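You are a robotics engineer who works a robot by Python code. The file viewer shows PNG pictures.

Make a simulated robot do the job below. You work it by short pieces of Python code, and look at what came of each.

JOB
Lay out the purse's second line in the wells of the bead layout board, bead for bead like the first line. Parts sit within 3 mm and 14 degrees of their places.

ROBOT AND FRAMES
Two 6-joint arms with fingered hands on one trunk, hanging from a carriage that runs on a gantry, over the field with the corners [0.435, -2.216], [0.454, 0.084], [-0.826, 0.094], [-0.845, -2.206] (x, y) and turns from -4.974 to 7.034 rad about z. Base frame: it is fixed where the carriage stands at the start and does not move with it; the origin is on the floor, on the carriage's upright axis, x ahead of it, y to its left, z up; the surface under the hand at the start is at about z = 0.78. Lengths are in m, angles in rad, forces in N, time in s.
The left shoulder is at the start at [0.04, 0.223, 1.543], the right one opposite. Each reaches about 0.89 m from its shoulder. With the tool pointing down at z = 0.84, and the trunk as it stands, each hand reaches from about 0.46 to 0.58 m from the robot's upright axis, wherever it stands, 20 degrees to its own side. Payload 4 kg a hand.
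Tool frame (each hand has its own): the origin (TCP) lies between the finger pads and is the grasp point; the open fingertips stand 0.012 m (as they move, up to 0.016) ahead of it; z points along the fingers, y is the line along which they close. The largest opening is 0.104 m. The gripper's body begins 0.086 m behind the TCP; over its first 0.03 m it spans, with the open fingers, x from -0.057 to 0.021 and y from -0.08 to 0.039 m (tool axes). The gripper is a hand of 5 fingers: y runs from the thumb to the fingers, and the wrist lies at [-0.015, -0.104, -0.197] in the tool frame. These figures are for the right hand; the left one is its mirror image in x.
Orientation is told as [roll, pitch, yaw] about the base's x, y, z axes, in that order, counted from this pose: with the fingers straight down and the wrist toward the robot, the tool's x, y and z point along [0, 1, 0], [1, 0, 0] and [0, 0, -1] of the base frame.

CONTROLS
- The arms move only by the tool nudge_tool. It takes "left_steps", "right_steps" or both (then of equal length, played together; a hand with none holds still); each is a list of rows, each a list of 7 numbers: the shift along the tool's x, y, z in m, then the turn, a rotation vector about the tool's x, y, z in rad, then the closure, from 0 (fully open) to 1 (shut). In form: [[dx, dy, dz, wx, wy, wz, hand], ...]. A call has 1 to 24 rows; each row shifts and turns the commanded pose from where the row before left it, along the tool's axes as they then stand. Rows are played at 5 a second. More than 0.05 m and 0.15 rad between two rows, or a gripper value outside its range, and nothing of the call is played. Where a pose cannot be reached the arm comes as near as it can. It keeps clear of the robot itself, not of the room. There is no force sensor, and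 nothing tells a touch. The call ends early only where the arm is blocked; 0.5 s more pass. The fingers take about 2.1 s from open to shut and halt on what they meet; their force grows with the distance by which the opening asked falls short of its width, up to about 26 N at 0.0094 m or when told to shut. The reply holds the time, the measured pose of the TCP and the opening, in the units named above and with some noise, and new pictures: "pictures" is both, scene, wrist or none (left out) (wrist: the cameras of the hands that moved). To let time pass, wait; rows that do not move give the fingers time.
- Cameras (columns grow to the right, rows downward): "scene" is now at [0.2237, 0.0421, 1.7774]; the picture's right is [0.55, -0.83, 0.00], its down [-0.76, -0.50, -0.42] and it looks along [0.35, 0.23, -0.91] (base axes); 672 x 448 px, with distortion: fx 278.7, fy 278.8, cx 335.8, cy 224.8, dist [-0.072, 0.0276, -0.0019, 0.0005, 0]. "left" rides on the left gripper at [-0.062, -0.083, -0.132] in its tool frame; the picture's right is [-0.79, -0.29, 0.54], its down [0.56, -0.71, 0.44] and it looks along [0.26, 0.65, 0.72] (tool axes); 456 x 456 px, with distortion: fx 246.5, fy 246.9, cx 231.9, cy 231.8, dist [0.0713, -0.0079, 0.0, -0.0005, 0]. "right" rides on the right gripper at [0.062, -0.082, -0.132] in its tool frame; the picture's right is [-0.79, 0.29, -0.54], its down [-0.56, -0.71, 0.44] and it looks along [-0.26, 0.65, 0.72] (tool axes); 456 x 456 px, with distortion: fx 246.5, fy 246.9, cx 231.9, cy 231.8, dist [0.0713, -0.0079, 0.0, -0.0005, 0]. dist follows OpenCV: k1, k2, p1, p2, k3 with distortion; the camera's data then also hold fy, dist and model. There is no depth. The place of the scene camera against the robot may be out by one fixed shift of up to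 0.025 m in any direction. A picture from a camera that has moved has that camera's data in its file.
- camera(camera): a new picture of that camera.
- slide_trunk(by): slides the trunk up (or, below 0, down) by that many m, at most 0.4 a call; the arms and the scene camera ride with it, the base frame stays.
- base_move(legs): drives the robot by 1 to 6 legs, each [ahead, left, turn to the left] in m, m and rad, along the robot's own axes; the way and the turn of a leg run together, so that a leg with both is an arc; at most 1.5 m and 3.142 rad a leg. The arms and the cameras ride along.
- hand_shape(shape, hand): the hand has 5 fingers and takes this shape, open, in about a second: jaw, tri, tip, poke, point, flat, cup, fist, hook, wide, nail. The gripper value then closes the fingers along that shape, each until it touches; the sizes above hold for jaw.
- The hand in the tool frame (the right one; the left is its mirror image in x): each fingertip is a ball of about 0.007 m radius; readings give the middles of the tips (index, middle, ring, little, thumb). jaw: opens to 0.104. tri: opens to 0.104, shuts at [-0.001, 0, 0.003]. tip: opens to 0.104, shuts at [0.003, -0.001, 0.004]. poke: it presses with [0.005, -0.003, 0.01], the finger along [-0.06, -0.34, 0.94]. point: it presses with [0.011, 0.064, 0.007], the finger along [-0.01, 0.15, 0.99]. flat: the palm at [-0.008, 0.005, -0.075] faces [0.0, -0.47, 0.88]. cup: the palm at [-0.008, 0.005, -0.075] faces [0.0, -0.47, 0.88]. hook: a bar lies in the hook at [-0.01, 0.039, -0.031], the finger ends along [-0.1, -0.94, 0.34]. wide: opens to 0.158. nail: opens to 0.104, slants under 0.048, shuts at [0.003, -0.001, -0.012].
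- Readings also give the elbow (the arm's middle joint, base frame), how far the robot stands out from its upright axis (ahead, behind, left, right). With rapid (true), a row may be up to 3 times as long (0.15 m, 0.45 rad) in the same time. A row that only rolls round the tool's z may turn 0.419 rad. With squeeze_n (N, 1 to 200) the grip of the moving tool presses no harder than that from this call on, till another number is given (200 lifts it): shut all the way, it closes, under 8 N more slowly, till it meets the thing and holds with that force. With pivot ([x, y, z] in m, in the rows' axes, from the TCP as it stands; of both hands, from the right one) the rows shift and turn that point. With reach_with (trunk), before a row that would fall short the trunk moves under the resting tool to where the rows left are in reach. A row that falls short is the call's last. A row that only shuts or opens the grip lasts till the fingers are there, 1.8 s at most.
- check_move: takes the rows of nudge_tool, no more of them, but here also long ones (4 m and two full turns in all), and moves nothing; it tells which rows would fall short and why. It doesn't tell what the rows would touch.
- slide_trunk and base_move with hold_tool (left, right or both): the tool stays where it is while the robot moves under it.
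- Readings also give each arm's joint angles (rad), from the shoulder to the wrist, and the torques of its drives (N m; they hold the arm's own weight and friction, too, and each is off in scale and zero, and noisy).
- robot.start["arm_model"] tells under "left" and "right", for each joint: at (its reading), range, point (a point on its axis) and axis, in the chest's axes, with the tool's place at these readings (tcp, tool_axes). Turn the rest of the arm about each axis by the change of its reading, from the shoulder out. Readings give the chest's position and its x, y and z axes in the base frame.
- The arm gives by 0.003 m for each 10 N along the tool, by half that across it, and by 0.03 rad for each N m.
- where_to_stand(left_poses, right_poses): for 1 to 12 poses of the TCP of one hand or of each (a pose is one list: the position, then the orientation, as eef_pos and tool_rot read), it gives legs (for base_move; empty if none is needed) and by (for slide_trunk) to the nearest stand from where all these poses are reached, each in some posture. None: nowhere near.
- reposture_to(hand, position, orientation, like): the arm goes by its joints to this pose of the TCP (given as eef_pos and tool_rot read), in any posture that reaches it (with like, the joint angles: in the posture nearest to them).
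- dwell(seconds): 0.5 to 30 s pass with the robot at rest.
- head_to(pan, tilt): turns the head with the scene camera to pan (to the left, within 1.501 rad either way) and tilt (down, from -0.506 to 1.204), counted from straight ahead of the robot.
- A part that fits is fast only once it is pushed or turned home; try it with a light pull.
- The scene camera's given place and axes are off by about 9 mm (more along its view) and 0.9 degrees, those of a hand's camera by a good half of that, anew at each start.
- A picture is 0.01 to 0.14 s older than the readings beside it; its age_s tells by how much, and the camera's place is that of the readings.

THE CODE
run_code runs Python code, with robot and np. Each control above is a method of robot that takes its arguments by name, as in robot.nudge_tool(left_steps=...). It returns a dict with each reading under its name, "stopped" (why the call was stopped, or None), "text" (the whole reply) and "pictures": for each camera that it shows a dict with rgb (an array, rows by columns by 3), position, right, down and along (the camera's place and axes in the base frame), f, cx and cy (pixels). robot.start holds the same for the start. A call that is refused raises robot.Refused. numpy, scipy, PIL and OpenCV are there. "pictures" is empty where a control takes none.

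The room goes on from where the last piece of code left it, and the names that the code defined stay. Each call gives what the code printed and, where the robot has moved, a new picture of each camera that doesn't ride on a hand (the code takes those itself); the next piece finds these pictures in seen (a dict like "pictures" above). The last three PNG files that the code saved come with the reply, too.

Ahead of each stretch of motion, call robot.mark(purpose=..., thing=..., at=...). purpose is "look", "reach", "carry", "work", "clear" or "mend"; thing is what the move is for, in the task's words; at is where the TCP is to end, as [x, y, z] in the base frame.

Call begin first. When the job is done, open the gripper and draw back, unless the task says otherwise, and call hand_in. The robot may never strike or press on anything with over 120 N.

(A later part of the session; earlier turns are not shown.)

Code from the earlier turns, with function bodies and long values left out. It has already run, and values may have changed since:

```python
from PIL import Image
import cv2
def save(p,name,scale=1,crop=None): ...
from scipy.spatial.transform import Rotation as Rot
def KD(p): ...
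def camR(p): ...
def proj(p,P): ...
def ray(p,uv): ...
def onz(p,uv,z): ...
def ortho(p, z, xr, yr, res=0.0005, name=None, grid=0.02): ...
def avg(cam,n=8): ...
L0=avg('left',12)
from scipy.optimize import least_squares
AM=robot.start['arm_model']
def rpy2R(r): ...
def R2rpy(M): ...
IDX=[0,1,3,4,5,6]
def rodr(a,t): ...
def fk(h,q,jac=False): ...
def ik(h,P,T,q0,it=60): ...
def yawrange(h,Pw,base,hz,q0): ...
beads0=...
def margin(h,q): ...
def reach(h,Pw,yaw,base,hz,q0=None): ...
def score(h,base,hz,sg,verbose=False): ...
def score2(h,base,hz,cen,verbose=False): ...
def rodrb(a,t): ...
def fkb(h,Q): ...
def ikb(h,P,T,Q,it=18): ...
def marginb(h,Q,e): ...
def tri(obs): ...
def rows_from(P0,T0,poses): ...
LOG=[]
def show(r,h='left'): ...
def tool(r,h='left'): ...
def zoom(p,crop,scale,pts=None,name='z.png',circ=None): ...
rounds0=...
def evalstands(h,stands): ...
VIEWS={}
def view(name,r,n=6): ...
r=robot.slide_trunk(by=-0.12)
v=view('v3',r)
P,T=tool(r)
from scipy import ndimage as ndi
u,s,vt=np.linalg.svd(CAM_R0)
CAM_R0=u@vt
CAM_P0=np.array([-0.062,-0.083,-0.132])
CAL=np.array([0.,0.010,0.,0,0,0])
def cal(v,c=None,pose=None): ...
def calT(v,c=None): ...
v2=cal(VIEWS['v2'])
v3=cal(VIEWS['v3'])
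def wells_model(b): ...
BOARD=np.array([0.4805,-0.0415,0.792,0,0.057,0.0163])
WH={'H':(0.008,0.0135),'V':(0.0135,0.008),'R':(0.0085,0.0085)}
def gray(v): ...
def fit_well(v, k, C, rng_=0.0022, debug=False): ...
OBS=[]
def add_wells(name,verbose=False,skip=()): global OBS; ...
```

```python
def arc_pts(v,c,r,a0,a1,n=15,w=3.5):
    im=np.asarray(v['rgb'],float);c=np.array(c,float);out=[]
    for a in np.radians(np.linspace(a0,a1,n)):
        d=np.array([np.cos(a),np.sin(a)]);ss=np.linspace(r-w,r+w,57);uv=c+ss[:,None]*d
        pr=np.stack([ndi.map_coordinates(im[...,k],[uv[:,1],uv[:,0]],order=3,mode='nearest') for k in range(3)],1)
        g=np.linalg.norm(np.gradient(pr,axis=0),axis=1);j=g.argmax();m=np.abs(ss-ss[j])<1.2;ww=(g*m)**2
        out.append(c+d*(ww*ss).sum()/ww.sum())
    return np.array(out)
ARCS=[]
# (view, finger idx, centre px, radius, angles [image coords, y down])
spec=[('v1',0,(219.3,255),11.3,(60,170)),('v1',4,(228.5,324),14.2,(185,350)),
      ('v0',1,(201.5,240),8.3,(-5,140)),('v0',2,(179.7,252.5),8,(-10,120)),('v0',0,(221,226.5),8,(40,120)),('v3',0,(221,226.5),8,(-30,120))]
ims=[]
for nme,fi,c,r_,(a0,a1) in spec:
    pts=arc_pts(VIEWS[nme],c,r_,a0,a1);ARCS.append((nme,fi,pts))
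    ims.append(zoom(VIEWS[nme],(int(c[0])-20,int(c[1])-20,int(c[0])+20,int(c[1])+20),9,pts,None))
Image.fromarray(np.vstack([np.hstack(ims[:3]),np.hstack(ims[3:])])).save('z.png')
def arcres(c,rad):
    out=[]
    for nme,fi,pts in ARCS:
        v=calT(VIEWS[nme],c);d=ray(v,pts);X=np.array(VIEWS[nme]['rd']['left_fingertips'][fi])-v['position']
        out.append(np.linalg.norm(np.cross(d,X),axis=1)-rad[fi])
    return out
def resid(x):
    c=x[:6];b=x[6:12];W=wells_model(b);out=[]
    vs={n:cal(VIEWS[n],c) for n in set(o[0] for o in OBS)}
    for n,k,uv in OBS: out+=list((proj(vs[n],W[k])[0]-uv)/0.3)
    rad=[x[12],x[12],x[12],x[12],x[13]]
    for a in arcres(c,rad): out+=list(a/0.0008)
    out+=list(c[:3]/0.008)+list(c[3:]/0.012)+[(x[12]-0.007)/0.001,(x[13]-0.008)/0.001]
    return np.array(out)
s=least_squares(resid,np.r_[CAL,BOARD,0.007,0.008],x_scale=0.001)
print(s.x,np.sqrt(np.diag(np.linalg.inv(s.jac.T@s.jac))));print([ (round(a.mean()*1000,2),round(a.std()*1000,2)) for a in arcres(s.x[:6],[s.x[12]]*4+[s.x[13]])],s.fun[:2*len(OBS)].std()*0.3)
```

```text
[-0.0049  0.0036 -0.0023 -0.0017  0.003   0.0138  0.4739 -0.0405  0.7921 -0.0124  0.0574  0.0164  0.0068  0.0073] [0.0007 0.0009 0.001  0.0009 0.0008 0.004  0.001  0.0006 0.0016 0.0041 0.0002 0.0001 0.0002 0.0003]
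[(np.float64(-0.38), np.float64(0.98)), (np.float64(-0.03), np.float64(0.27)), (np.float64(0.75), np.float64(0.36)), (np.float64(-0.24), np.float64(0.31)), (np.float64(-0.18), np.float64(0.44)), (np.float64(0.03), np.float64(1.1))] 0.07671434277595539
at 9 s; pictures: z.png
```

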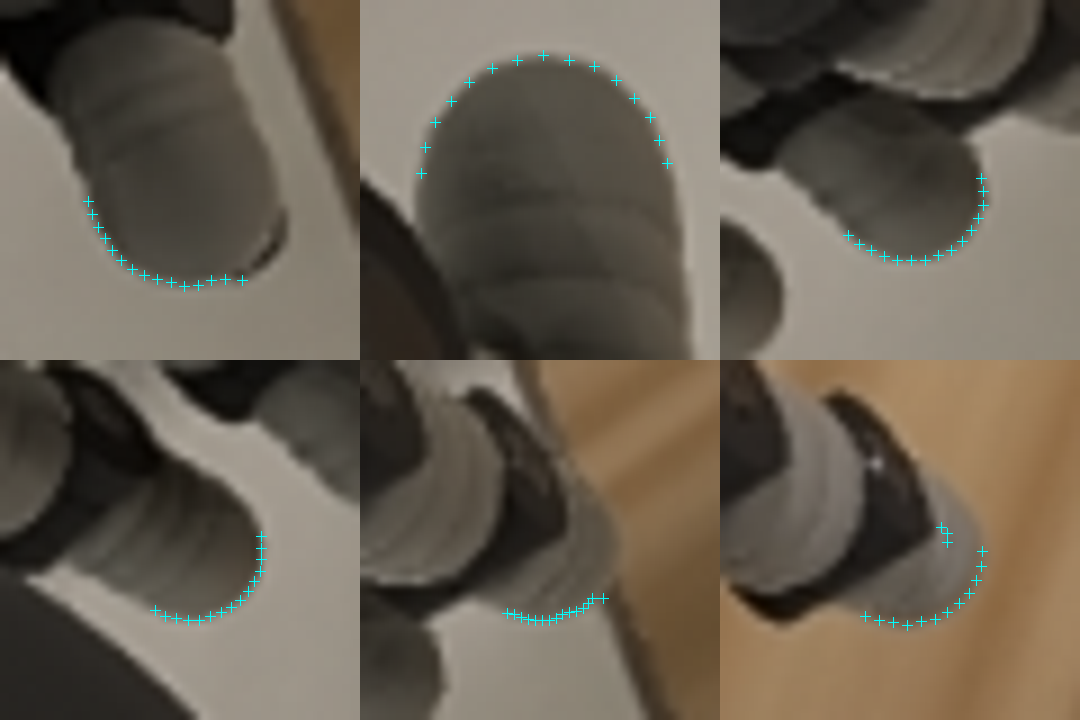

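```python
CAL=s.x[:6].copy();BOARD=s.x[6:12].copy()
from scipy.spatial import ConvexHull
BL,BR,BT=0.014,0.0073,0.0018   # bicone half length, waist radius, tip radius
RR,RH=0.0073,0.006
def basis(u):
    u=u/np.linalg.norm(u);a=np.cross([0,0,1.],u)
    if np.linalg.norm(a)<1e-6:a=np.array([1.,0,0])
    a/=np.linalg.norm(a);return u,a,np.cross(u,a)
TH=np.linspace(0,2*np.pi,24,endpoint=False)
def bic_pts(C,u,dims=None):
    L_,R_,T_=(BL,BR,BT) if dims is None else dims
    u,a,b=basis(np.array(u,float));ring=np.cos(TH)[:,None]*a+np.sin(TH)[:,None]*b
    return np.vstack([C+ring*R_,C+u*L_+ring[::2]*T_,C-u*L_+ring[::2]*T_])
_s=np.array([[np.cos(e)*np.cos(t),np.cos(e)*np.sin(t),np.sin(e)] for e in np.radians(np.linspace(-75,75,11)) for t in TH])
def rnd_pts(C,dims=None):
    r_,h_=(RR,RH) if dims is None else dims
    return C+_s*[r_,r_,h_]
def hull(v,pts):
    uv=proj(v,pts);return uv[ConvexHull(uv).vertices]
def sdist(H,q):
    E=np.roll(H,-1,0)-H;N=np.c_[E[:,1],-E[:,0]];N/=np.linalg.norm(N,axis=1,keepdims=True)
    return ((q[:,None,:]-H[None])*N[None]).sum(2).max(1)
def feat(v,col):
    key='_f'+col
    if key not in v['cache']:
        im=np.asarray(v['rgb'],float);r_,g_,b_=im[...,0],im[...,1],im[...,2];S_=im.mean(2)
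        v['cache'][key]={'red':(r_-g_),'gold':((r_+g_)/2-b_)*2.0,'black':-S_,'white':S_}[col]
    return v['cache'][key]
def edge_pts(v,H,col,w,n=48,thr=14,mask=None):
    F=feat(v,col);E=np.roll(H,-1,0)-H;ln=np.linalg.norm(E,axis=1);cs=np.r_[0,np.cumsum(ln)];out=[]
    ss=np.arange(-w,w+0.01,0.25)
    for t in np.linspace(0,cs[-1],n,endpoint=False):
        i=min(np.searchsorted(cs,t,side='right')-1,len(H)-1);p=H[i]+E[i]*(t-cs[i])/ln[i];nn=np.array([E[i,1],-E[i,0]])/ln[i]
        uv=p+ss[:,None]*nn
        if uv.min()<1 or uv.max()>454: continue
        if mask is not None and mask[int(round(p[1])),int(round(p[0]))]: continue
        pr=ndi.map_coordinates(F,[uv[:,1],uv[:,0]],order=1);g=np.maximum(-np.gradient(ndi.gaussian_filter1d(pr,2,mode='nearest')),0)
        j=g.argmax();m=np.abs(ss-ss[j])<1.3;ww=g*m
        if ww.sum()<thr or j in(0,len(ss)-1): continue
        out.append(p+nn*(ww*ss).sum()/ww.sum())
    return np.array(out).reshape(-1,2)
def axis(h,t): return np.array([np.cos(h)*np.cos(t),np.sin(h)*np.cos(t),np.sin(t)])
def fit_shape(vs,col,mk,x0,prior=None,ws=(4,3,2,1.5),masks=None):
    x=np.array(x0,float)
    for w in ws:
        E=[edge_pts(v,hull(v,mk(x)),col,w,mask=None if masks is None else masks[i]) for i,v in enumerate(vs)]
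        if sum(len(e) for e in E)<8: return x,9,0,E
        def f(x):
            o=[sdist(hull(v,mk(x)),e) for v,e in zip(vs,E) if len(e)]
            return np.concatenate(o+([prior(x)] if prior else []))
        s_=least_squares(f,x,loss='soft_l1',f_scale=0.5,diff_step=None,x_scale='jac',max_nfev=25);x=s_.x
    n=sum(len(e) for e in E)
    return x,float(np.sqrt(np.mean(np.minimum(s_.fun[:n]**2,2.25)))),n,E
for v in VIEWS.values(): v['cache']={}
ZF=0.783;TILT=np.radians(21.5)
def draw(v,Hs,crop,scale,name=None,E=None,labels=None):
    a=zoom(v,crop,scale,name=None)
    for i,H in enumerate(Hs):
        q=((H+0.5-np.array(crop[:2]))*scale).astype(np.int32);cv2.polylines(a,[q],True,(0,255,255),1)
        if labels: cv2.putText(a,str(labels[i]),(int(q[:,0].max()),int(q[:,1].min())),0,0.5,(255,255,255),1)
    if E is not None:
        for e in E: cv2.circle(a,tuple(int(t) for t in (e+0.5-np.array(crop[:2]))*scale),1,(255,255,0),-1)
    if name: Image.fromarray(a).save(name)
    return a
B={}
for i,(c,x,y,a) in enumerate(beads0): B[f'b{i+1}']=dict(col=c,xy=np.array([x,y]),h=np.radians(a))
for i,(c,x,y) in enumerate(rounds0): B[f'r{i+1}']=dict(col=c,xy=np.array([x,y]))
v=cal(VIEWS['v0']);Hs=[];lab=[]
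for k,b in B.items():
    uv=proj(L0,np.r_[b['xy'],0.79]);
    if uv.max()>447: 
        b['xy']=b['xy']+[0.003,0.001];print(k,'out');continue
    p=onz(v,uv,ZF+0.0068)[0]
    if k[0]=='b':
        fs=[fit_shape([v],b['col'],lambda x:bic_pts(np.r_[x[:2],ZF+0.0068],axis(x[2],TILT)),[p[0],p[1],b['h']+d],ws=(3,2,2,1.5)) for d in(0,np.pi)]
        f=min(fs,key=lambda f:f[1]-0.01*f[2]);b['xy']=f[0][:2];b['h']=f[0][2]
        print(k,b['col'],b['xy'],[(round(np.degrees(f[0][2])),round(f[1],2),f[2]) for f in fs]);Hs.append(hull(v,bic_pts(np.r_[b['xy'],ZF+0.0068],axis(b['h'],TILT))))
    else:
        f=fit_shape([v],b['col'],lambda x:rnd_pts(np.r_[x[:2],ZF+0.0068]),p[:2],ws=(3,2,1.5));b['xy']=f[0];print(k,b['col'],f[:3]);Hs.append(hull(v,rnd_pts(np.r_[b['xy'],ZF+0.0068])))
    lab.append(k)
draw(v,Hs,(255,135,456,330),5,'z.png',labels=lab);
```

```text
b1 gold [0.6462 0.363 ] [(35, 0.25, 48), (208, 0.34, 48)]
b2 red [0.6405 0.3258] [(-36, 0.14, 48), (154, 0.33, 48)]
b3 red [0.6343 0.289 ] [(-34, 0.18, 48), (150, 0.37, 48)]
b4 red [0.6284 0.2519] [(34, 0.31, 39), (194, 0.12, 48)]
b5 red [0.6226 0.215 ] [(82, 0.16, 48), (228, 0.15, 48)]
b6 gold [0.6166 0.1781] [(-25, 0.24, 48), (165, 0.29, 39)]
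b7 red [0.6106 0.1409] [(44, 0.2, 48), (196, 0.28, 48)]
b8 red [0.6082 0.3691] [(-12, 0.28, 39), (178, 0.14, 48)]
b9 red [0.5965 0.295 ] [(-67, 0.32, 44), (134, 0.11, 48)]
b10 gold [0.5843 0.2206] [(85, 0.22, 48), (238, 0.22, 47)]
b11 red [0.5527 0.264 ] [(-27, 0.21, 48), (153, 0.39, 48)]
b12 red [0.5463 0.2272] [(99, 0.25, 48), (261, 0.19, 48)]
b13 gold [0.5146 0.2703] [(-18, 0.28, 40), (162, 0.28, 48)]
b14 red [0.5084 0.233 ] [(-79, 0.23, 48), (109, 0.31, 48)]
b15 out
b16 out
r1 black (array([0.6016, 0.3322]), 0.227254051210687, 48)
r2 black (array([0.5697, 0.3752]), 0.31438937441343556, 48)
r3 black (array([0.5582, 0.3013]), 0.25876742966269406, 48)
r4 out
r5 white (array([0.5727, 0.1471]), 0.14752902811578625, 48)
r6 white (array([0.5266, 0.3444]), 0.1848468750022239, 48)
at 9 s; pictures: z.png
```

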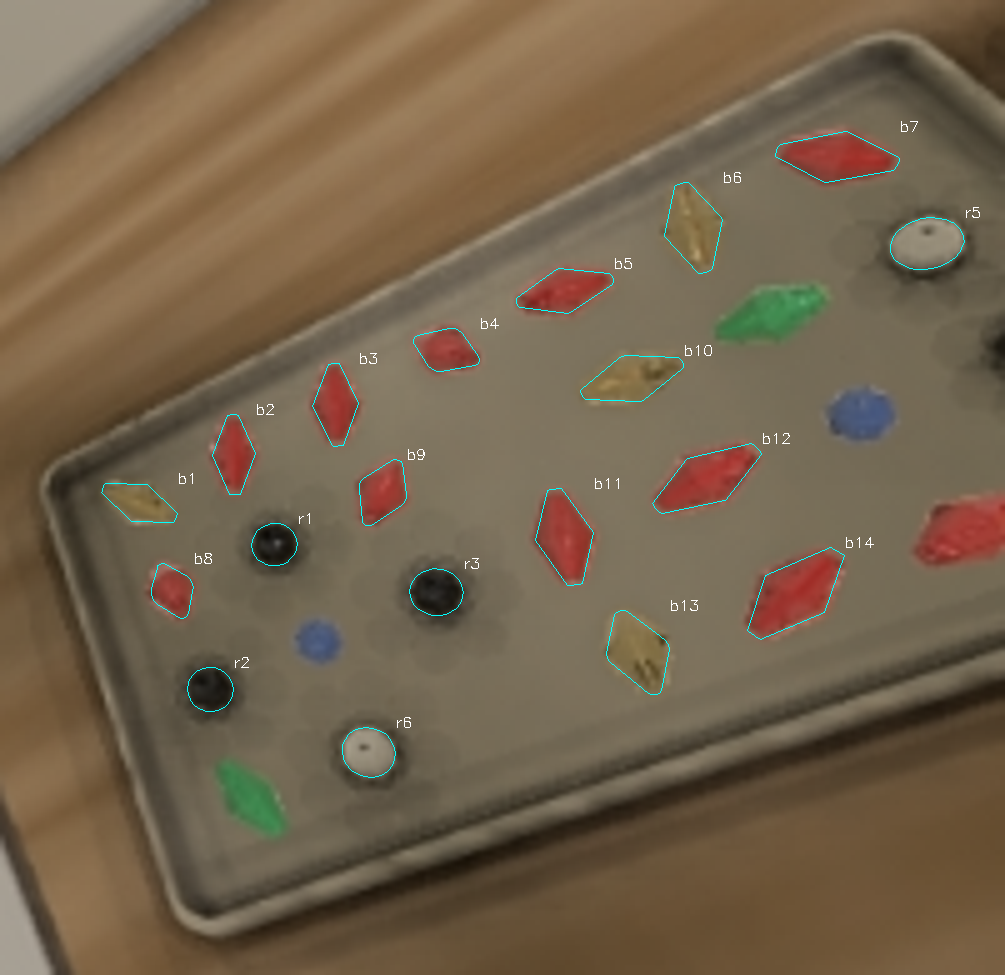

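```python
from scipy.spatial.transform import Slerp
def Ty(deg): return rpy2R([0,0,np.radians(deg)])
ST={}
def upd(r,cmd=None):
    ST['r']=r;ST['P'],ST['T']=tool(r)
    ST['cmd']=(ST['P'].copy(),ST['T'].copy()) if cmd is None else cmd
def prof(n,acc=0.3):
    t=np.linspace(0,1,401);v_=np.minimum(1,np.minimum(t,1-t)/acc);v_=v_*v_*(3-2*v_)*0.85+0.15
    s_=np.cumsum(v_);s_=(s_-s_[0])/(s_[-1]-s_[0]);return np.interp(np.arange(1,n+1)/n,t,s_)
def curve(P0,T0,P1,T1,c0,c1,h0=0.0,h1=0.0,vmax=0.046,nmin=2,rot=(0.03,0.97)):
    # smooth path: leaves upward by h0, arrives from above by h1
    P0=np.array(P0,float);P1=np.array(P1,float);u=np.linspace(0,1,300)[:,None];up=np.array([0,0,1.])
    cp=[P0,P0+up*h0*0.8+(P1-P0)*(0 if h0 else .2),P0+up*h0*1.2+(P1-P0)*[.2,.2,0] if h0 else P0+(P1-P0)*.4+up*h1*.3,
        P1+up*h1*1.2-(P1-P0)*[.2,.2,0] if h1 else P1-(P1-P0)*.4+up*h0*.3,P1+up*h1*0.8-(P1-P0)*(0 if h1 else .2),P1]
    from math import comb
    C=sum(comb(5,i)*u**i*(1-u)**(5-i)*cp[i] for i in range(6));L_=np.r_[0,np.cumsum(np.linalg.norm(np.diff(C,axis=0),axis=1))];L_/=max(L_[-1],1e-9)
    # turn: through yaw (no shortest-way surprise) with the tilt blended
    e0=R2rpy(T0);e1=R2rpy(T1)
    for n in range(nmin,40):
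        ss=prof(n);poses=[]
        for s_ in ss:
            p=np.array([np.interp(s_,L_,C[:,k]) for k in range(3)]) if L_[-1]>0 else P1
            w=np.clip((s_-rot[0])/(rot[1]-rot[0]),0,1)
            poses.append((p,rpy2R(e0+(e1-e0)*w),c0+(c1-c0)*min(1,s_*1.3)))
        R_=np.array(rows_from(P0,T0,poses))
        if np.linalg.norm(R_[:,:3],axis=1).max()<=vmax and np.linalg.norm(R_[:,3:6],axis=1).max()<=0.147: break
    return poses
def simulate(poses,verbose=True):
    r=ST['r'];q=np.array(r['left_joint angles'],float);Pm,Tm=fk('left',q)
    Rb=ST['T']@Tm.T;tb=ST['P']-Rb@Pm;mm=[];dq=[];er=[]
    for p,t,c in poses:
        q2,e=ik('left',Rb.T@(p-tb),Rb.T@t,q);dq.append(np.abs(q2-q).max());q=q2;er.append(e)
        rg=np.array(AM['left']['range']);mm.append((np.minimum(q-rg[:,0],rg[:,1]-q)[IDX].min(),abs(q[5]),q[3]))
    mm=np.array(mm)
    if verbose: print('sim n',len(poses),'err %.4f maxdq %.2f'%(max(er),max(dq)),'lim/q6/elbow',mm.min(0).round(2),'qend',q.round(2))
    return max(er),max(dq),mm.min(0)
def play(poses,**kw):
    for i in range(0,len(poses),24):
        ch=poses[i:i+24];rows=rows_from(*ST['cmd'],ch)
        r=robot.nudge_tool(left_steps=rows,**kw);upd(r,(np.array(ch[-1][0],float),ch[-1][1]));ST['c']=ch[-1][2]
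        e=ST['P']-ST['cmd'][0];er=Rot.from_matrix(ST['T']@ST['cmd'][1].T).as_rotvec()
        LOG.append((r['clock'],ST['cmd'],ST['P'],ST['T'],r['left_width']))
        print('t',r['clock'],'stop',r['stopped'],'pos',ST['P'],'yaw %.1f'%np.degrees(r['left_tool_rot'][2]),'err mm',(e*1000).round(1),'mrad',(er*1000).round(0),'w',r['left_width'])
        if r['stopped']: print(r['text']);raise RuntimeError('stopped')
    return r
def view(name,r=None,n=6):
    r=ST['r'] if r is None else r
    a=avg('left',n);a['rd']={k:v for k,v in r.items() if k not in('pictures','text')};a['cache']={};VIEWS[name]=a;return cal(a)
robot.mark(purpose='reach',thing='black bead in the tray',at=[0.57,0.375,0.86])
r=robot.slide_trunk(by=-0.06,hold_tool='left');show(r);print(r['chest position']);upd(r);ST['c']=0.0
po=curve(*ST['cmd'],[0.572,0.372,0.86],Ty(-47),0,0.74,h1=0.02)
simulate(po);print(robot.check_move(left_steps=rows_from(*ST['cmd'],po))['text'])
```

```text
t 10.2 stopped None pos [0.5257, -0.0065, 0.9118] rot [ -0.1  -0.1 -47.3] w 0.1026 q [-0.084, 0.463, 0.0, 1.941, 0.367, -1.18, 0.175]
[-0.0699, 0.0717, 1.363]
sim n 12 err 0.2942 maxdq 1.31 lim/q6/elbow [0.   0.02 1.38] qend [-0.95  1.5   0.    1.64  1.56  0.31 -0.08]
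left hand would fall short: row 6, 7, 8, 9, 10, 11 (row 6: the arm can't take that pose from this posture; short by 0.016 m and 0.0 rad; the last pose is in reach with the trunk moved by 0.05 m; with reach_with the robot looks for a place from which the rows are in reach)
left fingertips at the last pose, as now bent (base frame): [[0.605, 0.322, 0.858], [0.578, 0.382, 0.908], [0.587, 0.395, 0.916], [0.598, 0.407, 0.923], [0.533, 0.415, 0.859]]
at 10 s; pictures: scene
```

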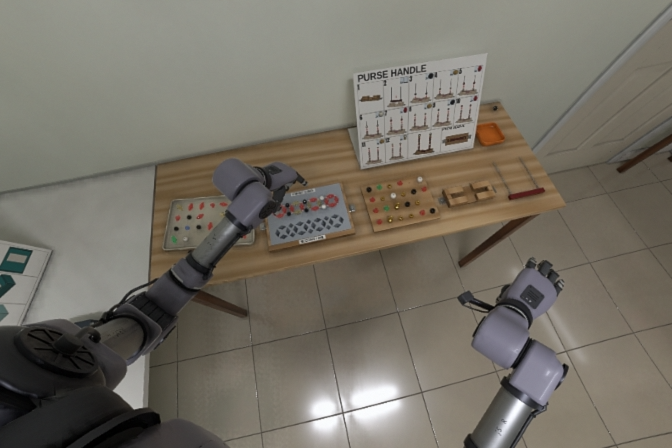

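```python
def chest():
    r=ST['r'];q=np.array(r['left_joint angles'],float);Pm,Tm=fk('left',q);Rb=ST['T']@Tm.T;return Rb,ST['P']-Rb@Pm,q
Rb,tb,qc=chest();print(Rb,tb)
def detJ(q): return np.linalg.det(fk('left',q,True)[2])
q=qc.copy()
for p,t,c in po[:7]:
    q,e=ik('left',Rb.T@(p-tb),Rb.T@t,q);print(p,q.round(2),round(e,4),round(detJ(q),4))
def sweep(P,Rb,tb,y0=30):
    q=np.array([-0.3,0.55,0,1.4,0,-1.1,1.6]);q,e=ik('left',Rb.T@(np.array(P)-tb),Rb.T@Ty(y0),q)
    if e>1e-3: return None
    out={y0:(q,detJ(q))};d0=np.sign(detJ(q))
    for sg in(-1,1):
        qq=q.copy()
        for a in range(y0+sg*3,sg*170,sg*3):
            q2,e=ik('left',Rb.T@(np.array(P)-tb),Rb.T@Ty(a),qq,20)
            if e>1e-3 or np.abs(q2-qq).max()>0.35 or np.sign(detJ(q2))!=d0: break
            qq=q2;out[a]=(q2,detJ(q2))
    return out
for k,b in B.items():
    for z in(0.795,0.85):
        o=sweep([*b['xy'],z],Rb,tb)
        print(k,z,b['xy'].round(3),None if o is None else (min(o),max(o),round(o[30][1],3)),end=' | ')
    print('axis',round(np.degrees(b.get('h',0))))
for k,w in wells_model(BOARD).items():
    o=sweep([w[0],w[1],0.81],Rb,tb,0);print(k,(min(o),max(o)),end=';')
```

```text
[[ 0.6788  0.7343  0.0011]
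 [-0.7343  0.6788  0.0026]
 [ 0.0011 -0.0026  1.    ]] [-0.0709  0.0715  1.3627]
[0.5268 0.0024 0.9106] [-0.11  0.5   0.    1.95  0.39 -1.16  0.19] 0.0 0.0206
[0.5293 0.0228 0.9081] [-0.17  0.58  0.    1.96  0.43 -1.1   0.24] 0.0 0.0186
[0.5335 0.0575 0.9044] [-0.29  0.73  0.    1.97  0.5  -0.97  0.32] 0.0 0.0149
[0.5387 0.0998 0.9004] [-0.46  0.93  0.    1.96  0.54 -0.76  0.46] 0.0 0.0098
[0.544  0.1427 0.8966] [-0.7   1.16  0.    1.92  0.46 -0.48  0.74] 0.0 0.0042
[0.5492 0.1856 0.8928] [-0.98  1.43  0.    1.62 -0.62 -0.06  2.05] 0.0106 -0.0001
[0.5544 0.2285 0.8887] [-1.01  1.36  0.    1.54 -0.44  0.02  1.81] 0.0522 -0.0001
b1 0.795 [0.646 0.363] (-60, 105, np.float64(0.019)) | b1 0.85 [0.646 0.363] (-27, 123, np.float64(0.013)) | axis 35
b2 0.795 [0.641 0.326] (-72, 111, np.float64(0.021)) | b2 0.85 [0.641 0.326] (-90, 129, np.float64(0.016)) | axis -36
b3 0.795 [0.634 0.289] (-84, 114, np.float64(0.024)) | b3 0.85 [0.634 0.289] (-105, 135, np.float64(0.019)) | axis -34
b4 0.795 [0.628 0.252] (-93, 117, np.float64(0.027)) | b4 0.85 [0.628 0.252] (-117, 141, np.float64(0.022)) | axis 194
b5 0.795 [0.623 0.215] (-102, 117, np.float64(0.03)) | b5 0.85 [0.623 0.215] (-129, 141, np.float64(0.026)) | axis 228
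b6 0.795 [0.617 0.178] (-111, 117, np.float64(0.033)) | b6 0.85 [0.617 0.178] (-138, 144, np.float64(0.029)) | axis -25
b7 0.795 [0.611 0.141] (-117, 114, np.float64(0.035)) | b7 0.85 [0.611 0.141] (-147, 144, np.float64(0.032)) | axis 44
b8 0.795 [0.608 0.369] (-75, 126, np.float64(0.017)) | b8 0.85 [0.608 0.369] (-6, 150, np.float64(0.008)) | axis 178
b9 0.795 [0.597 0.295] (-105, 138, np.float64(0.023)) | b9 0.85 [0.597 0.295] (-45, 156, np.float64(0.015)) | axis 134
b10 0.795 [0.584 0.221] (-132, 147, np.float64(0.029)) | b10 0.85 [0.584 0.221] (-168, 111, np.float64(0.023)) | axis 85
b11 0.795 [0.553 0.264] (-168, 144, np.float64(0.024)) | b11 0.85 [0.553 0.264] (-27, 105, np.float64(0.016)) | axis -27
b12 0.795 [0.546 0.227] (-168, 141, np.float64(0.027)) | b12 0.85 [0.546 0.227] (-63, 96, np.float64(0.02)) | axis 261
b13 0.795 [0.515 0.27 ] (-168, 135, np.float64(0.022)) | b13 0.85 [0.515 0.27 ] (-12, 99, np.float64(0.014)) | axis 162
b14 0.795 [0.508 0.233] (-168, 123, np.float64(0.025)) | b14 0.85 [0.508 0.233] (-36, 90, np.float64(0.018)) | axis -79
b15 0.795 [0.5   0.203] (-168, 114, np.float64(0.027)) | b15 0.85 [0.5   0.203] (-72, 84, np.float64(0.02)) | axis 90
b16 0.795 [0.495 0.166] (-168, 108, np.float64(0.03)) | b16 0.85 [0.495 0.166] (-168, 81, np.float64(0.024)) | axis 25
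r1 0.795 [0.602 0.332] (-90, 135, np.float64(0.02)) | r1 0.85 [0.602 0.332] (-12, 159, np.float64(0.011)) | axis 0
r2 0.795 [0.57  0.375] (-12, 153, np.float64(0.016)) | r2 0.85 [0.57  0.375] None | axis 0
r3 0.795 [0.558 0.301] (-147, 150, np.float64(0.021)) | r3 0.85 [0.558 0.301] (-6, 123, np.float64(0.012)) | axis 0
r4 0.795 [0.533 0.161] (-168, 135, np.float64(0.032)) | r4 0.85 [0.533 0.161] (-168, 87, np.float64(0.026)) | axis 0
r5 0.795 [0.573 0.147] (-153, 150, np.float64(0.034)) | r5 0.85 [0.573 0.147] (-168, 102, np.float64(0.03)) | axis 0
r6 0.795 [0.527 0.344] (-15, 141, np.float64(0.017)) | r6 0.85 [0.527 0.344] (30, 129, np.float64(0.003)) | axis 0
H0f (-168, 102);H0n (-168, 96);V0l (-168, 96);V0r (-168, 99);R0f (-168, 108);R0n (-168, 96);H1f (-168, 120);H1n (-168, 102);V1l (-168, 102);V1r (-168, 114);R1f (-168, 126);R1n (-168, 108);H2f (-168, 123);H2n (-168, 123);V2l (-168, 123);V2r (-168, 120);R2f (-168, 108);R2n (-168, 120);H3f (-159, 90);H3n (-168, 108);V3l (-168, 111);V3r (-165, 87);
at 10 s; pictures: none, as the robot has not moved
```

```python
AX={'b1':32,'b2':-36,'b3':-34,'b4':14,'b5':65,'b6':-25,'b7':30,'b8':-2,'b9':-46,'b10':72,'b11':-27,'b12':90,'b13':-18,'b14':-79,'b15':90,'b16':25}
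def info(P,yaw,Rb,tb):
    q=np.array([-0.3,0.55,0,1.4,0,-1.1,1.6]);P=np.array(P)
    P0=np.array([0.53,0.1,0.8])
    for s_ in np.linspace(0,1,12):
        q,e=ik('left',Rb.T@(P0+(P-P0)*s_-tb),Rb.T@Ty(20+(yaw-20)*s_),q,20)
    rg=np.array(AM['left']['range'])
    return (round(detJ(q)*1000),round(np.minimum(q-rg[:,0],rg[:,1]-q)[IDX].min(),2)) if e<1e-3 else None
for dz in(0,0.025):
    print('trunk +',dz);t_=tb+[0,0,dz]
    for k,b in B.items():
        ys=[y for y in(AX[k]-80,AX[k]+100,AX[k]-260) if abs(y)<135] if k[0]=='b' else [0,30]
        print(k,[(y,[info([*b['xy'],z],y,Rb,t_) for z in(0.794,0.83)]) for y in ys])
```

```text
trunk + 0
b1 [(-48, [(10, np.float64(0.78)), (9, np.float64(0.72))]), (132, [None, None])]
b2 [(-116, [None, None]), (64, [(29, np.float64(0.71)), (27, np.float64(0.6))])]
b3 [(-114, [None, None]), (66, [(32, np.float64(0.63)), (30, np.float64(0.52))])]
b4 [(-66, [(15, np.float64(1.0)), (12, np.float64(0.87))]), (114, [(13, np.float64(0.39)), (25, np.float64(0.22))])]
b5 [(-15, [(17, np.float64(0.85)), (15, np.float64(0.77))])]
b6 [(-105, [(15, np.float64(0.66)), (21, np.float64(0.67))]), (75, [(38, np.float64(0.44)), (38, np.float64(0.32))])]
b7 [(-50, [(19, np.float64(0.99)), (17, np.float64(0.92))]), (130, [None, (10, np.float64(0.22))])]
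b8 [(-82, [None, (11, np.float64(0.69))]), (98, [(26, np.float64(0.45)), (25, np.float64(0.34))])]
b9 [(-126, [None, (0, np.float64(0.35))]), (54, [(29, np.float64(0.69)), (25, np.float64(0.6))])]
b10 [(-8, [(17, np.float64(0.73)), (14, np.float64(0.64))])]
b11 [(-107, [(20, np.float64(0.82)), (18, np.float64(0.85))]), (73, [(33, np.float64(0.4)), (28, np.float64(0.29))])]
b12 [(10, [(21, np.float64(0.69)), (17, np.float64(0.62))])]
b13 [(-98, [(16, np.float64(0.67)), (10, np.float64(0.51))]), (82, [(31, np.float64(0.28)), (25, np.float64(0.18))])]
b14 [(21, [(23, np.float64(0.65)), (18, np.float64(0.58))])]
b15 [(10, [(22, np.float64(0.65)), (18, np.float64(0.59))])]
b16 [(-55, [(12, np.float64(0.58)), (8, np.float64(0.47))]), (125, [None, None])]
r1 [(0, [(11, np.float64(0.55)), (7, np.float64(0.38))]), (30, [(20, np.float64(0.7)), (15, np.float64(0.58))])]
r2 [(0, [(6, np.float64(0.35)), (3, np.float64(0.09))]), (30, [(16, np.float64(0.48)), (9, np.float64(0.29))])]
r3 [(0, [(12, np.float64(0.47)), (7, np.float64(0.31))]), (30, [(21, np.float64(0.64)), (16, np.float64(0.53))])]
r4 [(0, [(23, np.float64(0.79)), (20, np.float64(0.72))]), (30, [(32, np.float64(0.72)), (28, np.float64(0.62))])]
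r5 [(0, [(25, np.float64(0.9)), (23, np.float64(0.83))]), (30, [(34, np.float64(0.75)), (32, np.float64(0.64))])]
r6 [(0, [(8, np.float64(0.27)), (3, np.float64(0.0))]), (30, [(17, np.float64(0.43)), (10, np.float64(0.26))])]
trunk + 0.025
b1 [(-48, [(6, np.float64(0.52)), (10, np.float64(0.83))]), (132, [None, None])]
b2 [(-116, [None, None]), (64, [(28, np.float64(0.79)), (29, np.float64(0.67))])]
b3 [(-114, [None, None]), (66, [(31, np.float64(0.71)), (31, np.float64(0.59))])]
b4 [(-66, [(15, np.float64(0.9)), (14, np.float64(0.96))]), (114, [None, (19, np.float64(0.35))])]
b5 [(-15, [(17, np.float64(0.91)), (17, np.float64(0.83))])]
b6 [(-105, [None, (18, np.float64(0.66))]), (75, [(36, np.float64(0.54)), (38, np.float64(0.4))])]
b7 [(-50, [(20, np.float64(1.04)), (19, np.float64(0.97))]), (130, [None, None])]
b8 [(-82, [None, None]), (98, [(24, np.float64(0.55)), (26, np.float64(0.42))])]
b9 [(-126, [None, None]), (54, [(31, np.float64(0.76)), (28, np.float64(0.66))])]
b10 [(-8, [(18, np.float64(0.79)), (16, np.float64(0.71))])]
b11 [(-107, [(20, np.float64(0.77)), (20, np.float64(0.84))]), (73, [(35, np.float64(0.47)), (31, np.float64(0.36))])]
b12 [(10, [(23, np.float64(0.74)), (20, np.float64(0.67))])]
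b13 [(-98, [(19, np.float64(0.77)), (14, np.float64(0.63))]), (82, [(34, np.float64(0.35)), (29, np.float64(0.25))])]
b14 [(21, [(25, np.float64(0.69)), (21, np.float64(0.63))])]
b15 [(10, [(24, np.float64(0.69)), (21, np.float64(0.63))])]
b16 [(-55, [(14, np.float64(0.64)), (11, np.float64(0.55))]), (125, [(35, np.float64(0.03)), None])]
r1 [(0, [(12, np.float64(0.65)), (10, np.float64(0.51))]), (30, [(22, np.float64(0.77)), (19, np.float64(0.67))])]
r2 [(0, [(8, np.float64(0.47)), (6, np.float64(0.29))]), (30, [(18, np.float64(0.58)), (14, np.float64(0.43))])]
r3 [(0, [(13, np.float64(0.56)), (11, np.float64(0.43))]), (30, [(24, np.float64(0.7)), (20, np.float64(0.61))])]
r4 [(0, [(24, np.float64(0.82)), (22, np.float64(0.77))]), (30, [(34, np.float64(0.75)), (31, np.float64(0.69))])]
r5 [(0, [(26, np.float64(0.86)), (25, np.float64(0.9))]), (30, [(35, np.float64(0.76)), (34, np.float64(0.72))])]
r6 [(0, [(9, np.float64(0.38)), (7, np.float64(0.21))]), (30, [(20, np.float64(0.51)), (15, np.float64(0.39))])]
at 10 s; pictures: none, as the robot has not moved
```

```python
def simulate(poses,verbose=True):
    Rb,tb,q=chest();mm=[];dq=[];er=[];rg=np.array(AM['left']['range'])
    for p,t,c in poses:
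        q2,e=ik('left',Rb.T@(p-tb),Rb.T@t,q);dq.append(np.abs(q2-q).max());q=q2;er.append(e)
        mm.append((np.minimum(q-rg[:,0],rg[:,1]-q)[IDX].min(),detJ(q)*1000))
    mm=np.array(mm);ok=max(er)<1e-3 and max(dq)<0.4 and mm[:,0].min()>0.04 and mm[:,1].min()>5
    if verbose: print('sim n',len(poses),'err %.4f maxdq %.2f'%(max(er),max(dq)),'lim/det',mm.min(0).round(2),ok)
    return ok
po=curve(*ST['cmd'],[0.560,0.300,0.84],Ty(30),0,0.72,rot=(0,0.8))
ok=simulate(po);t=robot.check_move(left_steps=rows_from(*ST['cmd'],po))['text'];print(t)
if ok and 'fall short' not in t:
    robot.mark(purpose='reach',thing='black bead in the tray',at=[0.558,0.301,0.795])
    r=play(po);print(r['left_fingertips']);v=view('v4');save(v,'l.png',2)
```

```text
sim n 16 err 0.0000 maxdq 0.17 lim/det [ 0.51 14.17] True
every row is in reach
left fingertips at the last pose, as now bent (base frame): [[0.617, 0.32, 0.838], [0.553, 0.307, 0.888], [0.542, 0.319, 0.896], [0.532, 0.332, 0.903], [0.51, 0.271, 0.839]]
t 13.9 stop None pos [0.5621 0.3002 0.8417] yaw 29.8 err mm [2.1 0.2 1.7] mrad [ 0. -2. -4.] w 0.0291
[[-0.0072, 0.0208, 0.004], [0.0099, -0.0042, -0.0465], [0.0263, -0.0067, -0.0545], [0.0423, -0.0101, -0.0625], [-0.0003, -0.0234, 0.0027]]
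at 14 s; pictures: scene, l.png
```

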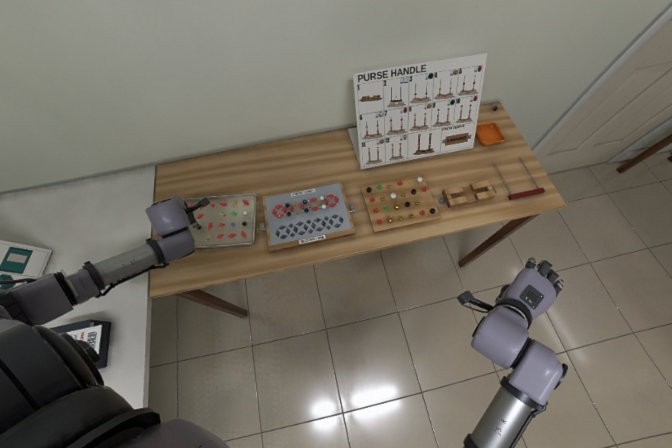

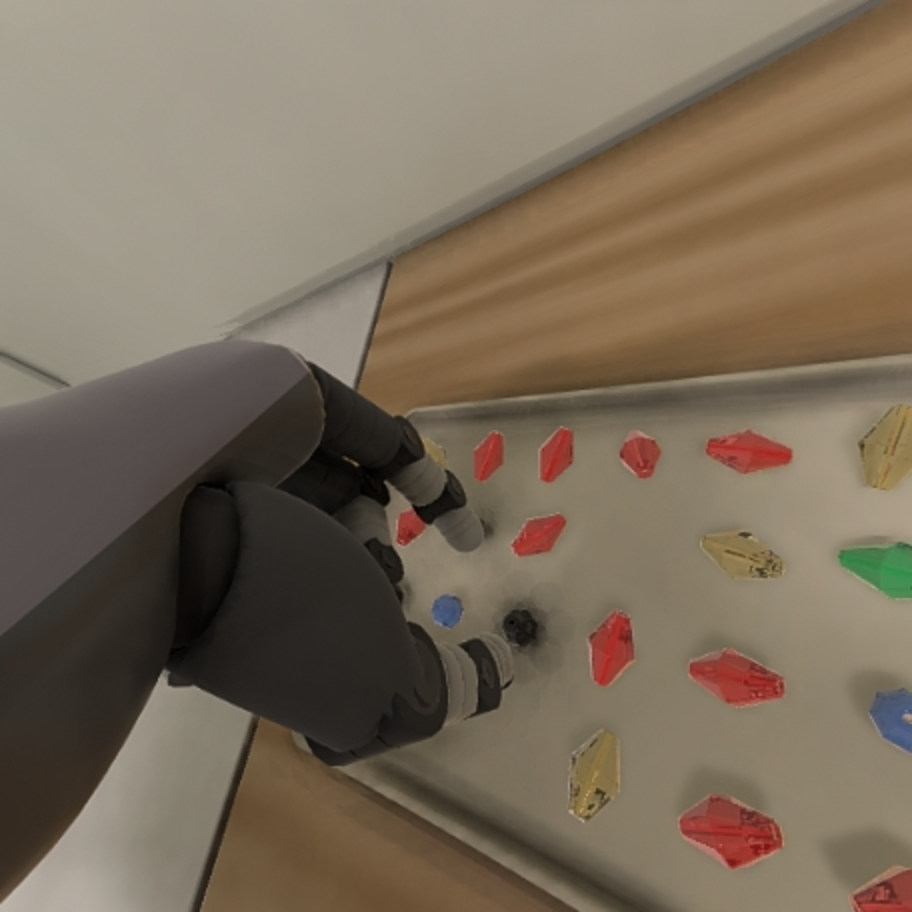

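```python
ZC=ZF+0.0068
def fit_tray_bead(vs,k,both=True,ws=(5,4,3,2,1.5),masks=None):
    b=B[k]
    if k[0]=='b':
        hs=[b['h']]+([b['h']+np.pi+d for d in(-0.35,0.35)] if both else [])
        fs=[fit_shape(vs,b['col'],lambda x:bic_pts(np.r_[x[:2],ZC],axis(x[2],TILT)),[*b['xy'],h],ws=ws,masks=masks) for h in hs]
        return sorted(fs,key=lambda f:f[1]-0.01*f[2])
    return [fit_shape(vs,b['col'],lambda x:rnd_pts(np.r_[x[:2],ZR]),b['xy'],ws=ws,masks=masks)]
ZR=ZC
def bead_pts(k): 
    b=B[k];return bic_pts(np.r_[b['xy'],ZC],axis(b['h'],TILT)) if k[0]=='b' else rnd_pts(np.r_[b['xy'],ZR])
v=cal(VIEWS['v4']);Hs=[];lab=[];F4={}
for k in['b2','b3','b4','b5','b9','b10','b11','b12','b13','b14','r3']:
    fs=fit_tray_bead([v],k,ws=(6,5,4,3,2,1.5));f=fs[0];F4[k]=f
    print(k,((f[0][:2]-B[k]['xy'])*1000).round(1),round(np.degrees(B[k].get('h',0))),[(round(np.degrees(f[0][-1])),round(f[1],2),f[2]) for f in fs])
    Hs.append(hull(v,bic_pts(np.r_[f[0][:2],ZC],axis(f[0][2],TILT)) if k[0]=='b' else rnd_pts(np.r_[f[0],ZR])));lab.append(k)
draw(v,Hs,(200,200,456,456),4,'z.png',labels=lab);
```

```text
b2 [2.9 3.6] -36 [(-36, 0.31, 48), (173, 0.4, 48), (173, 0.4, 48)]
b3 [3.1 2.7] -34 [(-37, 0.35, 48), (166, 0.41, 47), (165, 0.41, 47)]
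b4 [3.  1.9] 194 [(194, 0.32, 48), (361, 0.39, 31), (366, 0.39, 31)]
b5 [2.7 1.3] 228 [(441, 0.36, 48), (441, 0.36, 48), (245, 0.38, 48)]
b9 [2.4 2.6] 134 [(134, 0.34, 48), (291, 0.39, 48), (292, 0.39, 48)]
b10 [1.8 1.4] 85 [(239, 0.38, 39), (239, 0.38, 39), (66, 0.4, 36)]
b11 [1.9 2.1] -27 [(169, 0.37, 48), (169, 0.37, 48), (-26, 0.37, 48)]
b12 [1.5 0.4] 261 [(448, 0.32, 41), (448, 0.34, 42), (263, 0.42, 47)]
b13 [0.8 1.1] 162 [(328, 0.29, 41), (328, 0.29, 41), (157, 0.36, 41)]
b14 [1.  0.9] -79 [(99, 0.37, 38), (99, 0.37, 38), (-79, 0.39, 39)]
r3 [2.  2.5] 0 [(17, 0.44, 47)]
at 14 s; pictures: z.png
```

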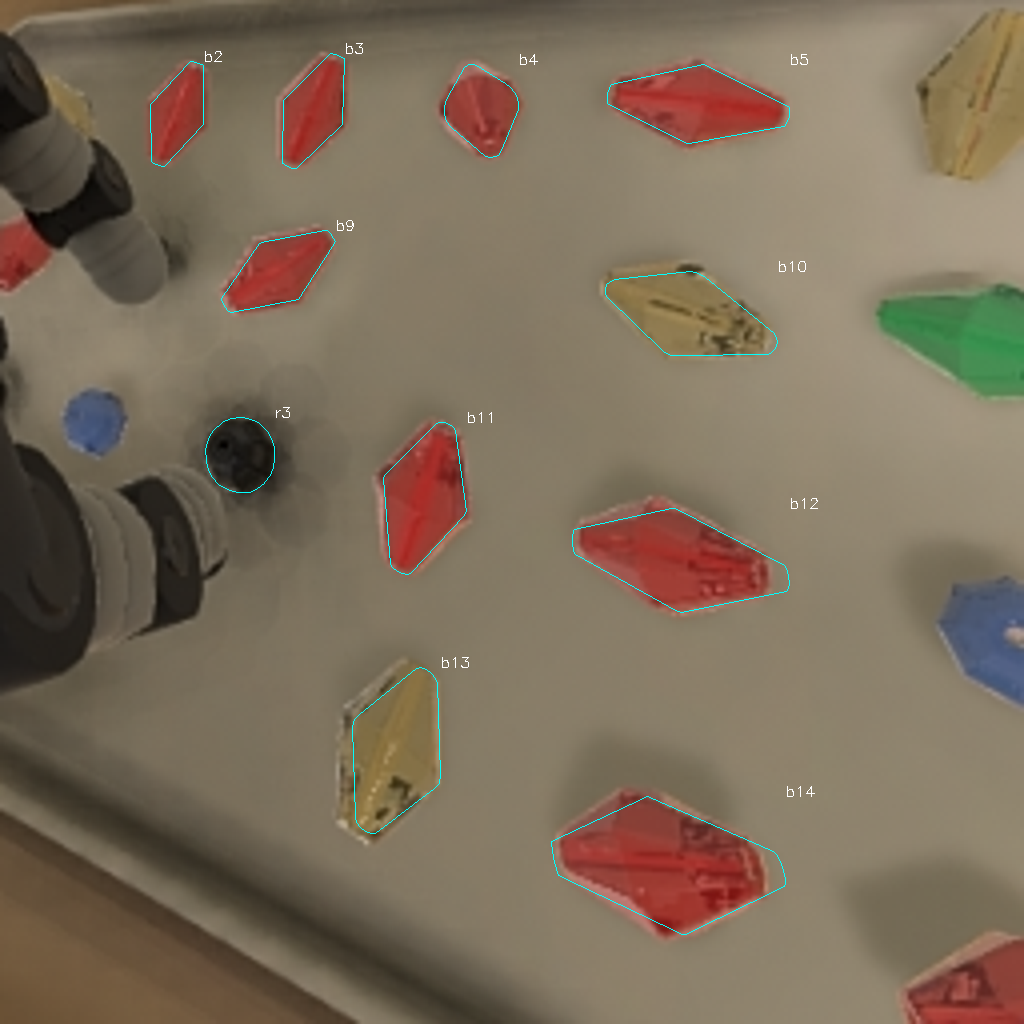

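```python
def edge_pts(v,H,col,w,n=56,thr=None,mask=None):
    im=np.asarray(v['rgb'],float);E=np.roll(H,-1,0)-H;ln=np.linalg.norm(E,axis=1);cs=np.r_[0,np.cumsum(ln)];out=[]
    ss=np.arange(-w-1,w+1.01,0.25)
    ts=np.linspace(0,cs[-1],n,endpoint=False);ii=np.minimum(np.searchsorted(cs,ts,side='right')-1,len(H)-1)
    Pp=H[ii]+E[ii]*((ts-cs[ii])/ln[ii])[:,None];Nn=np.c_[E[ii,1],-E[ii,0]]/ln[ii][:,None]
    UV=Pp[:,None]+ss[None,:,None]*Nn[:,None]
    PR=np.stack([ndi.map_coordinates(im[...,k],[UV[...,1],UV[...,0]],order=1,mode='nearest') for k in range(3)],-1)
    PR=ndi.gaussian_filter1d(PR,1.5,axis=1,mode='nearest')
    for p,nn,uv,pr in zip(Pp,Nn,UV,PR):
        if uv.min()<1 or uv.max()>454: continue
        if mask is not None and mask[int(round(p[1])),int(round(p[0]))]: continue
        d=np.gradient(pr,axis=0)*4   # per px
        lum=d.mean(1);ch=d-lum[:,None]*(pr/pr.mean(1,keepdims=True))
        if col=='black': g=np.maximum(lum,0)/(pr.mean(1)+15)*100;th=max(14,0.7*g.max())
        elif col=='white': g=np.maximum(-lum,0);th=max(7,0.6*g.max())
        else: g=np.sqrt(lum**2*0.7+(ch**2).sum(1)*1.5);th=max(6,0.3*g.max())
        pk=[j for j in range(2,len(g)-2) if g[j]>=th and g[j]>=g[j-1] and g[j]>=g[j+1]]
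        if not pk: continue
        j=pk[-1]
        if col in('red','gold'):
            # outermost flank: take the point where the gradient rises through 70% of its peak, less the blur width
            jj=j
            while jj<len(g)-1 and g[jj]>0.5*min(g[j],2.2*th): jj+=1
            if jj>=len(g)-1: continue
            s_=max(ss[j],ss[jj]-1.15)
        else:
            m=np.abs(ss-ss[j])<0.8;s_=(g*m*ss).sum()/(g*m).sum()
        out.append(p+nn*s_)
    return np.array(out).reshape(-1,2)
Hs=[];EE=[]
for k in F4:
    b=B[k]
    if k[0]=='b':
        hs=[F4[k][0][2]]+[F4[k][0][2]+np.pi+d for d in(-0.3,0,0.3)]
        fs=sorted([fit_shape([v],b['col'],lambda x:bic_pts(np.r_[x[:2],ZC],axis(x[2],x[3]),x[4:7]/1000),[*F4[k][0][:2],h,TILT,13.5,7.8,2],ws=(4,3,2,2),prior=lambda x:np.r_[(x[3]-TILT)/0.02,(x[4:7]-[13.5,7.8,2])/1]) for h in hs],key=lambda f:f[1]-0.01*f[2]);f=fs[0]
        print(k,f[0],[(round(np.degrees(f[0][2])%360),round(f[1],2),f[2]) for f in fs]);Hs.append(hull(v,bic_pts(np.r_[f[0][:2],ZC],axis(*f[0][2:4]),f[0][4:7]/1000)))
    else:
        f=fit_shape([v],b['col'],lambda x:rnd_pts(np.r_[x[:2],ZR],x[2:4]/1000),[*F4[k][0][:2],7.3,6.5]);print(k,f[:3]);Hs.append(hull(v,rnd_pts(np.r_[f[0][:2],ZR],f[0][2:4]/1000)))
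    EE+=list(f[3][0]);F4[k]=f
draw(v,Hs,(230,205,420,445),5,'z.png',E=EE);zoom(v,(230,205,420,445),5,name='z2.png');
```

```text
b2 [ 0.6435  0.3295 -0.6471  0.3756 13.2654  8.5958  3.1909] [(323, 0.2, 56), (181, 0.23, 56), (181, 0.25, 56), (104, 0.8, 37)]
b3 [ 0.6378  0.2918 -0.6036  0.3753 13.2232  8.7947  3.029 ] [(325, 0.22, 56), (175, 0.35, 56), (175, 0.37, 56), (175, 0.39, 56)]
b4 [ 0.6316  0.2539  3.3874  0.376  13.4184  8.2624  3.1143] [(194, 0.25, 56), (7, 0.39, 56), (7, 0.39, 56), (7, 0.54, 53)]
b5 [ 0.6255  0.2168 10.4586  0.3733 14.2924  8.2258  3.5751] [(239, 0.28, 56), (239, 0.29, 56), (239, 0.29, 56), (81, 0.3, 56)]
b9 [ 0.5989  0.2977  2.3377  0.3749 12.9651  8.5773  2.8625] [(134, 0.3, 56), (287, 0.34, 56), (287, 0.35, 56), (287, 0.35, 56)]
b10 [ 0.587   0.2225  7.4701  0.3751 11.9592  8.5609  2.9347] [(68, 0.56, 55), (68, 0.58, 55), (68, 0.59, 55), (238, 0.63, 56)]
b11 [ 0.5542  0.2666  5.8143  0.3757 13.2019  8.5772  2.9365] [(333, 0.29, 56), (333, 0.3, 56), (333, 0.32, 56), (169, 0.33, 56)]
b12 [ 0.5482  0.229  10.8452  0.377  13.0297  8.6567  3.1876] [(261, 0.43, 56), (86, 0.44, 56), (261, 0.45, 56), (262, 0.46, 56)]
b13 [ 0.5154  0.2728  5.7059  0.3732 14.0508  8.4749  3.8131] [(327, 0.55, 55), (162, 0.57, 55), (160, 0.62, 55), (160, 0.62, 55)]
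b14 [ 0.5096  0.2352  4.9134  0.3775 12.8675  8.3816  3.3891] [(282, 0.49, 56), (282, 0.51, 56), (282, 0.52, 56), (98, 0.6, 56)]
r3 (array([0.5602, 0.3037, 6.7362, 6.905 ]), 0.4804396061885737, 56)
at 14 s; pictures: z.png, z2.png
```

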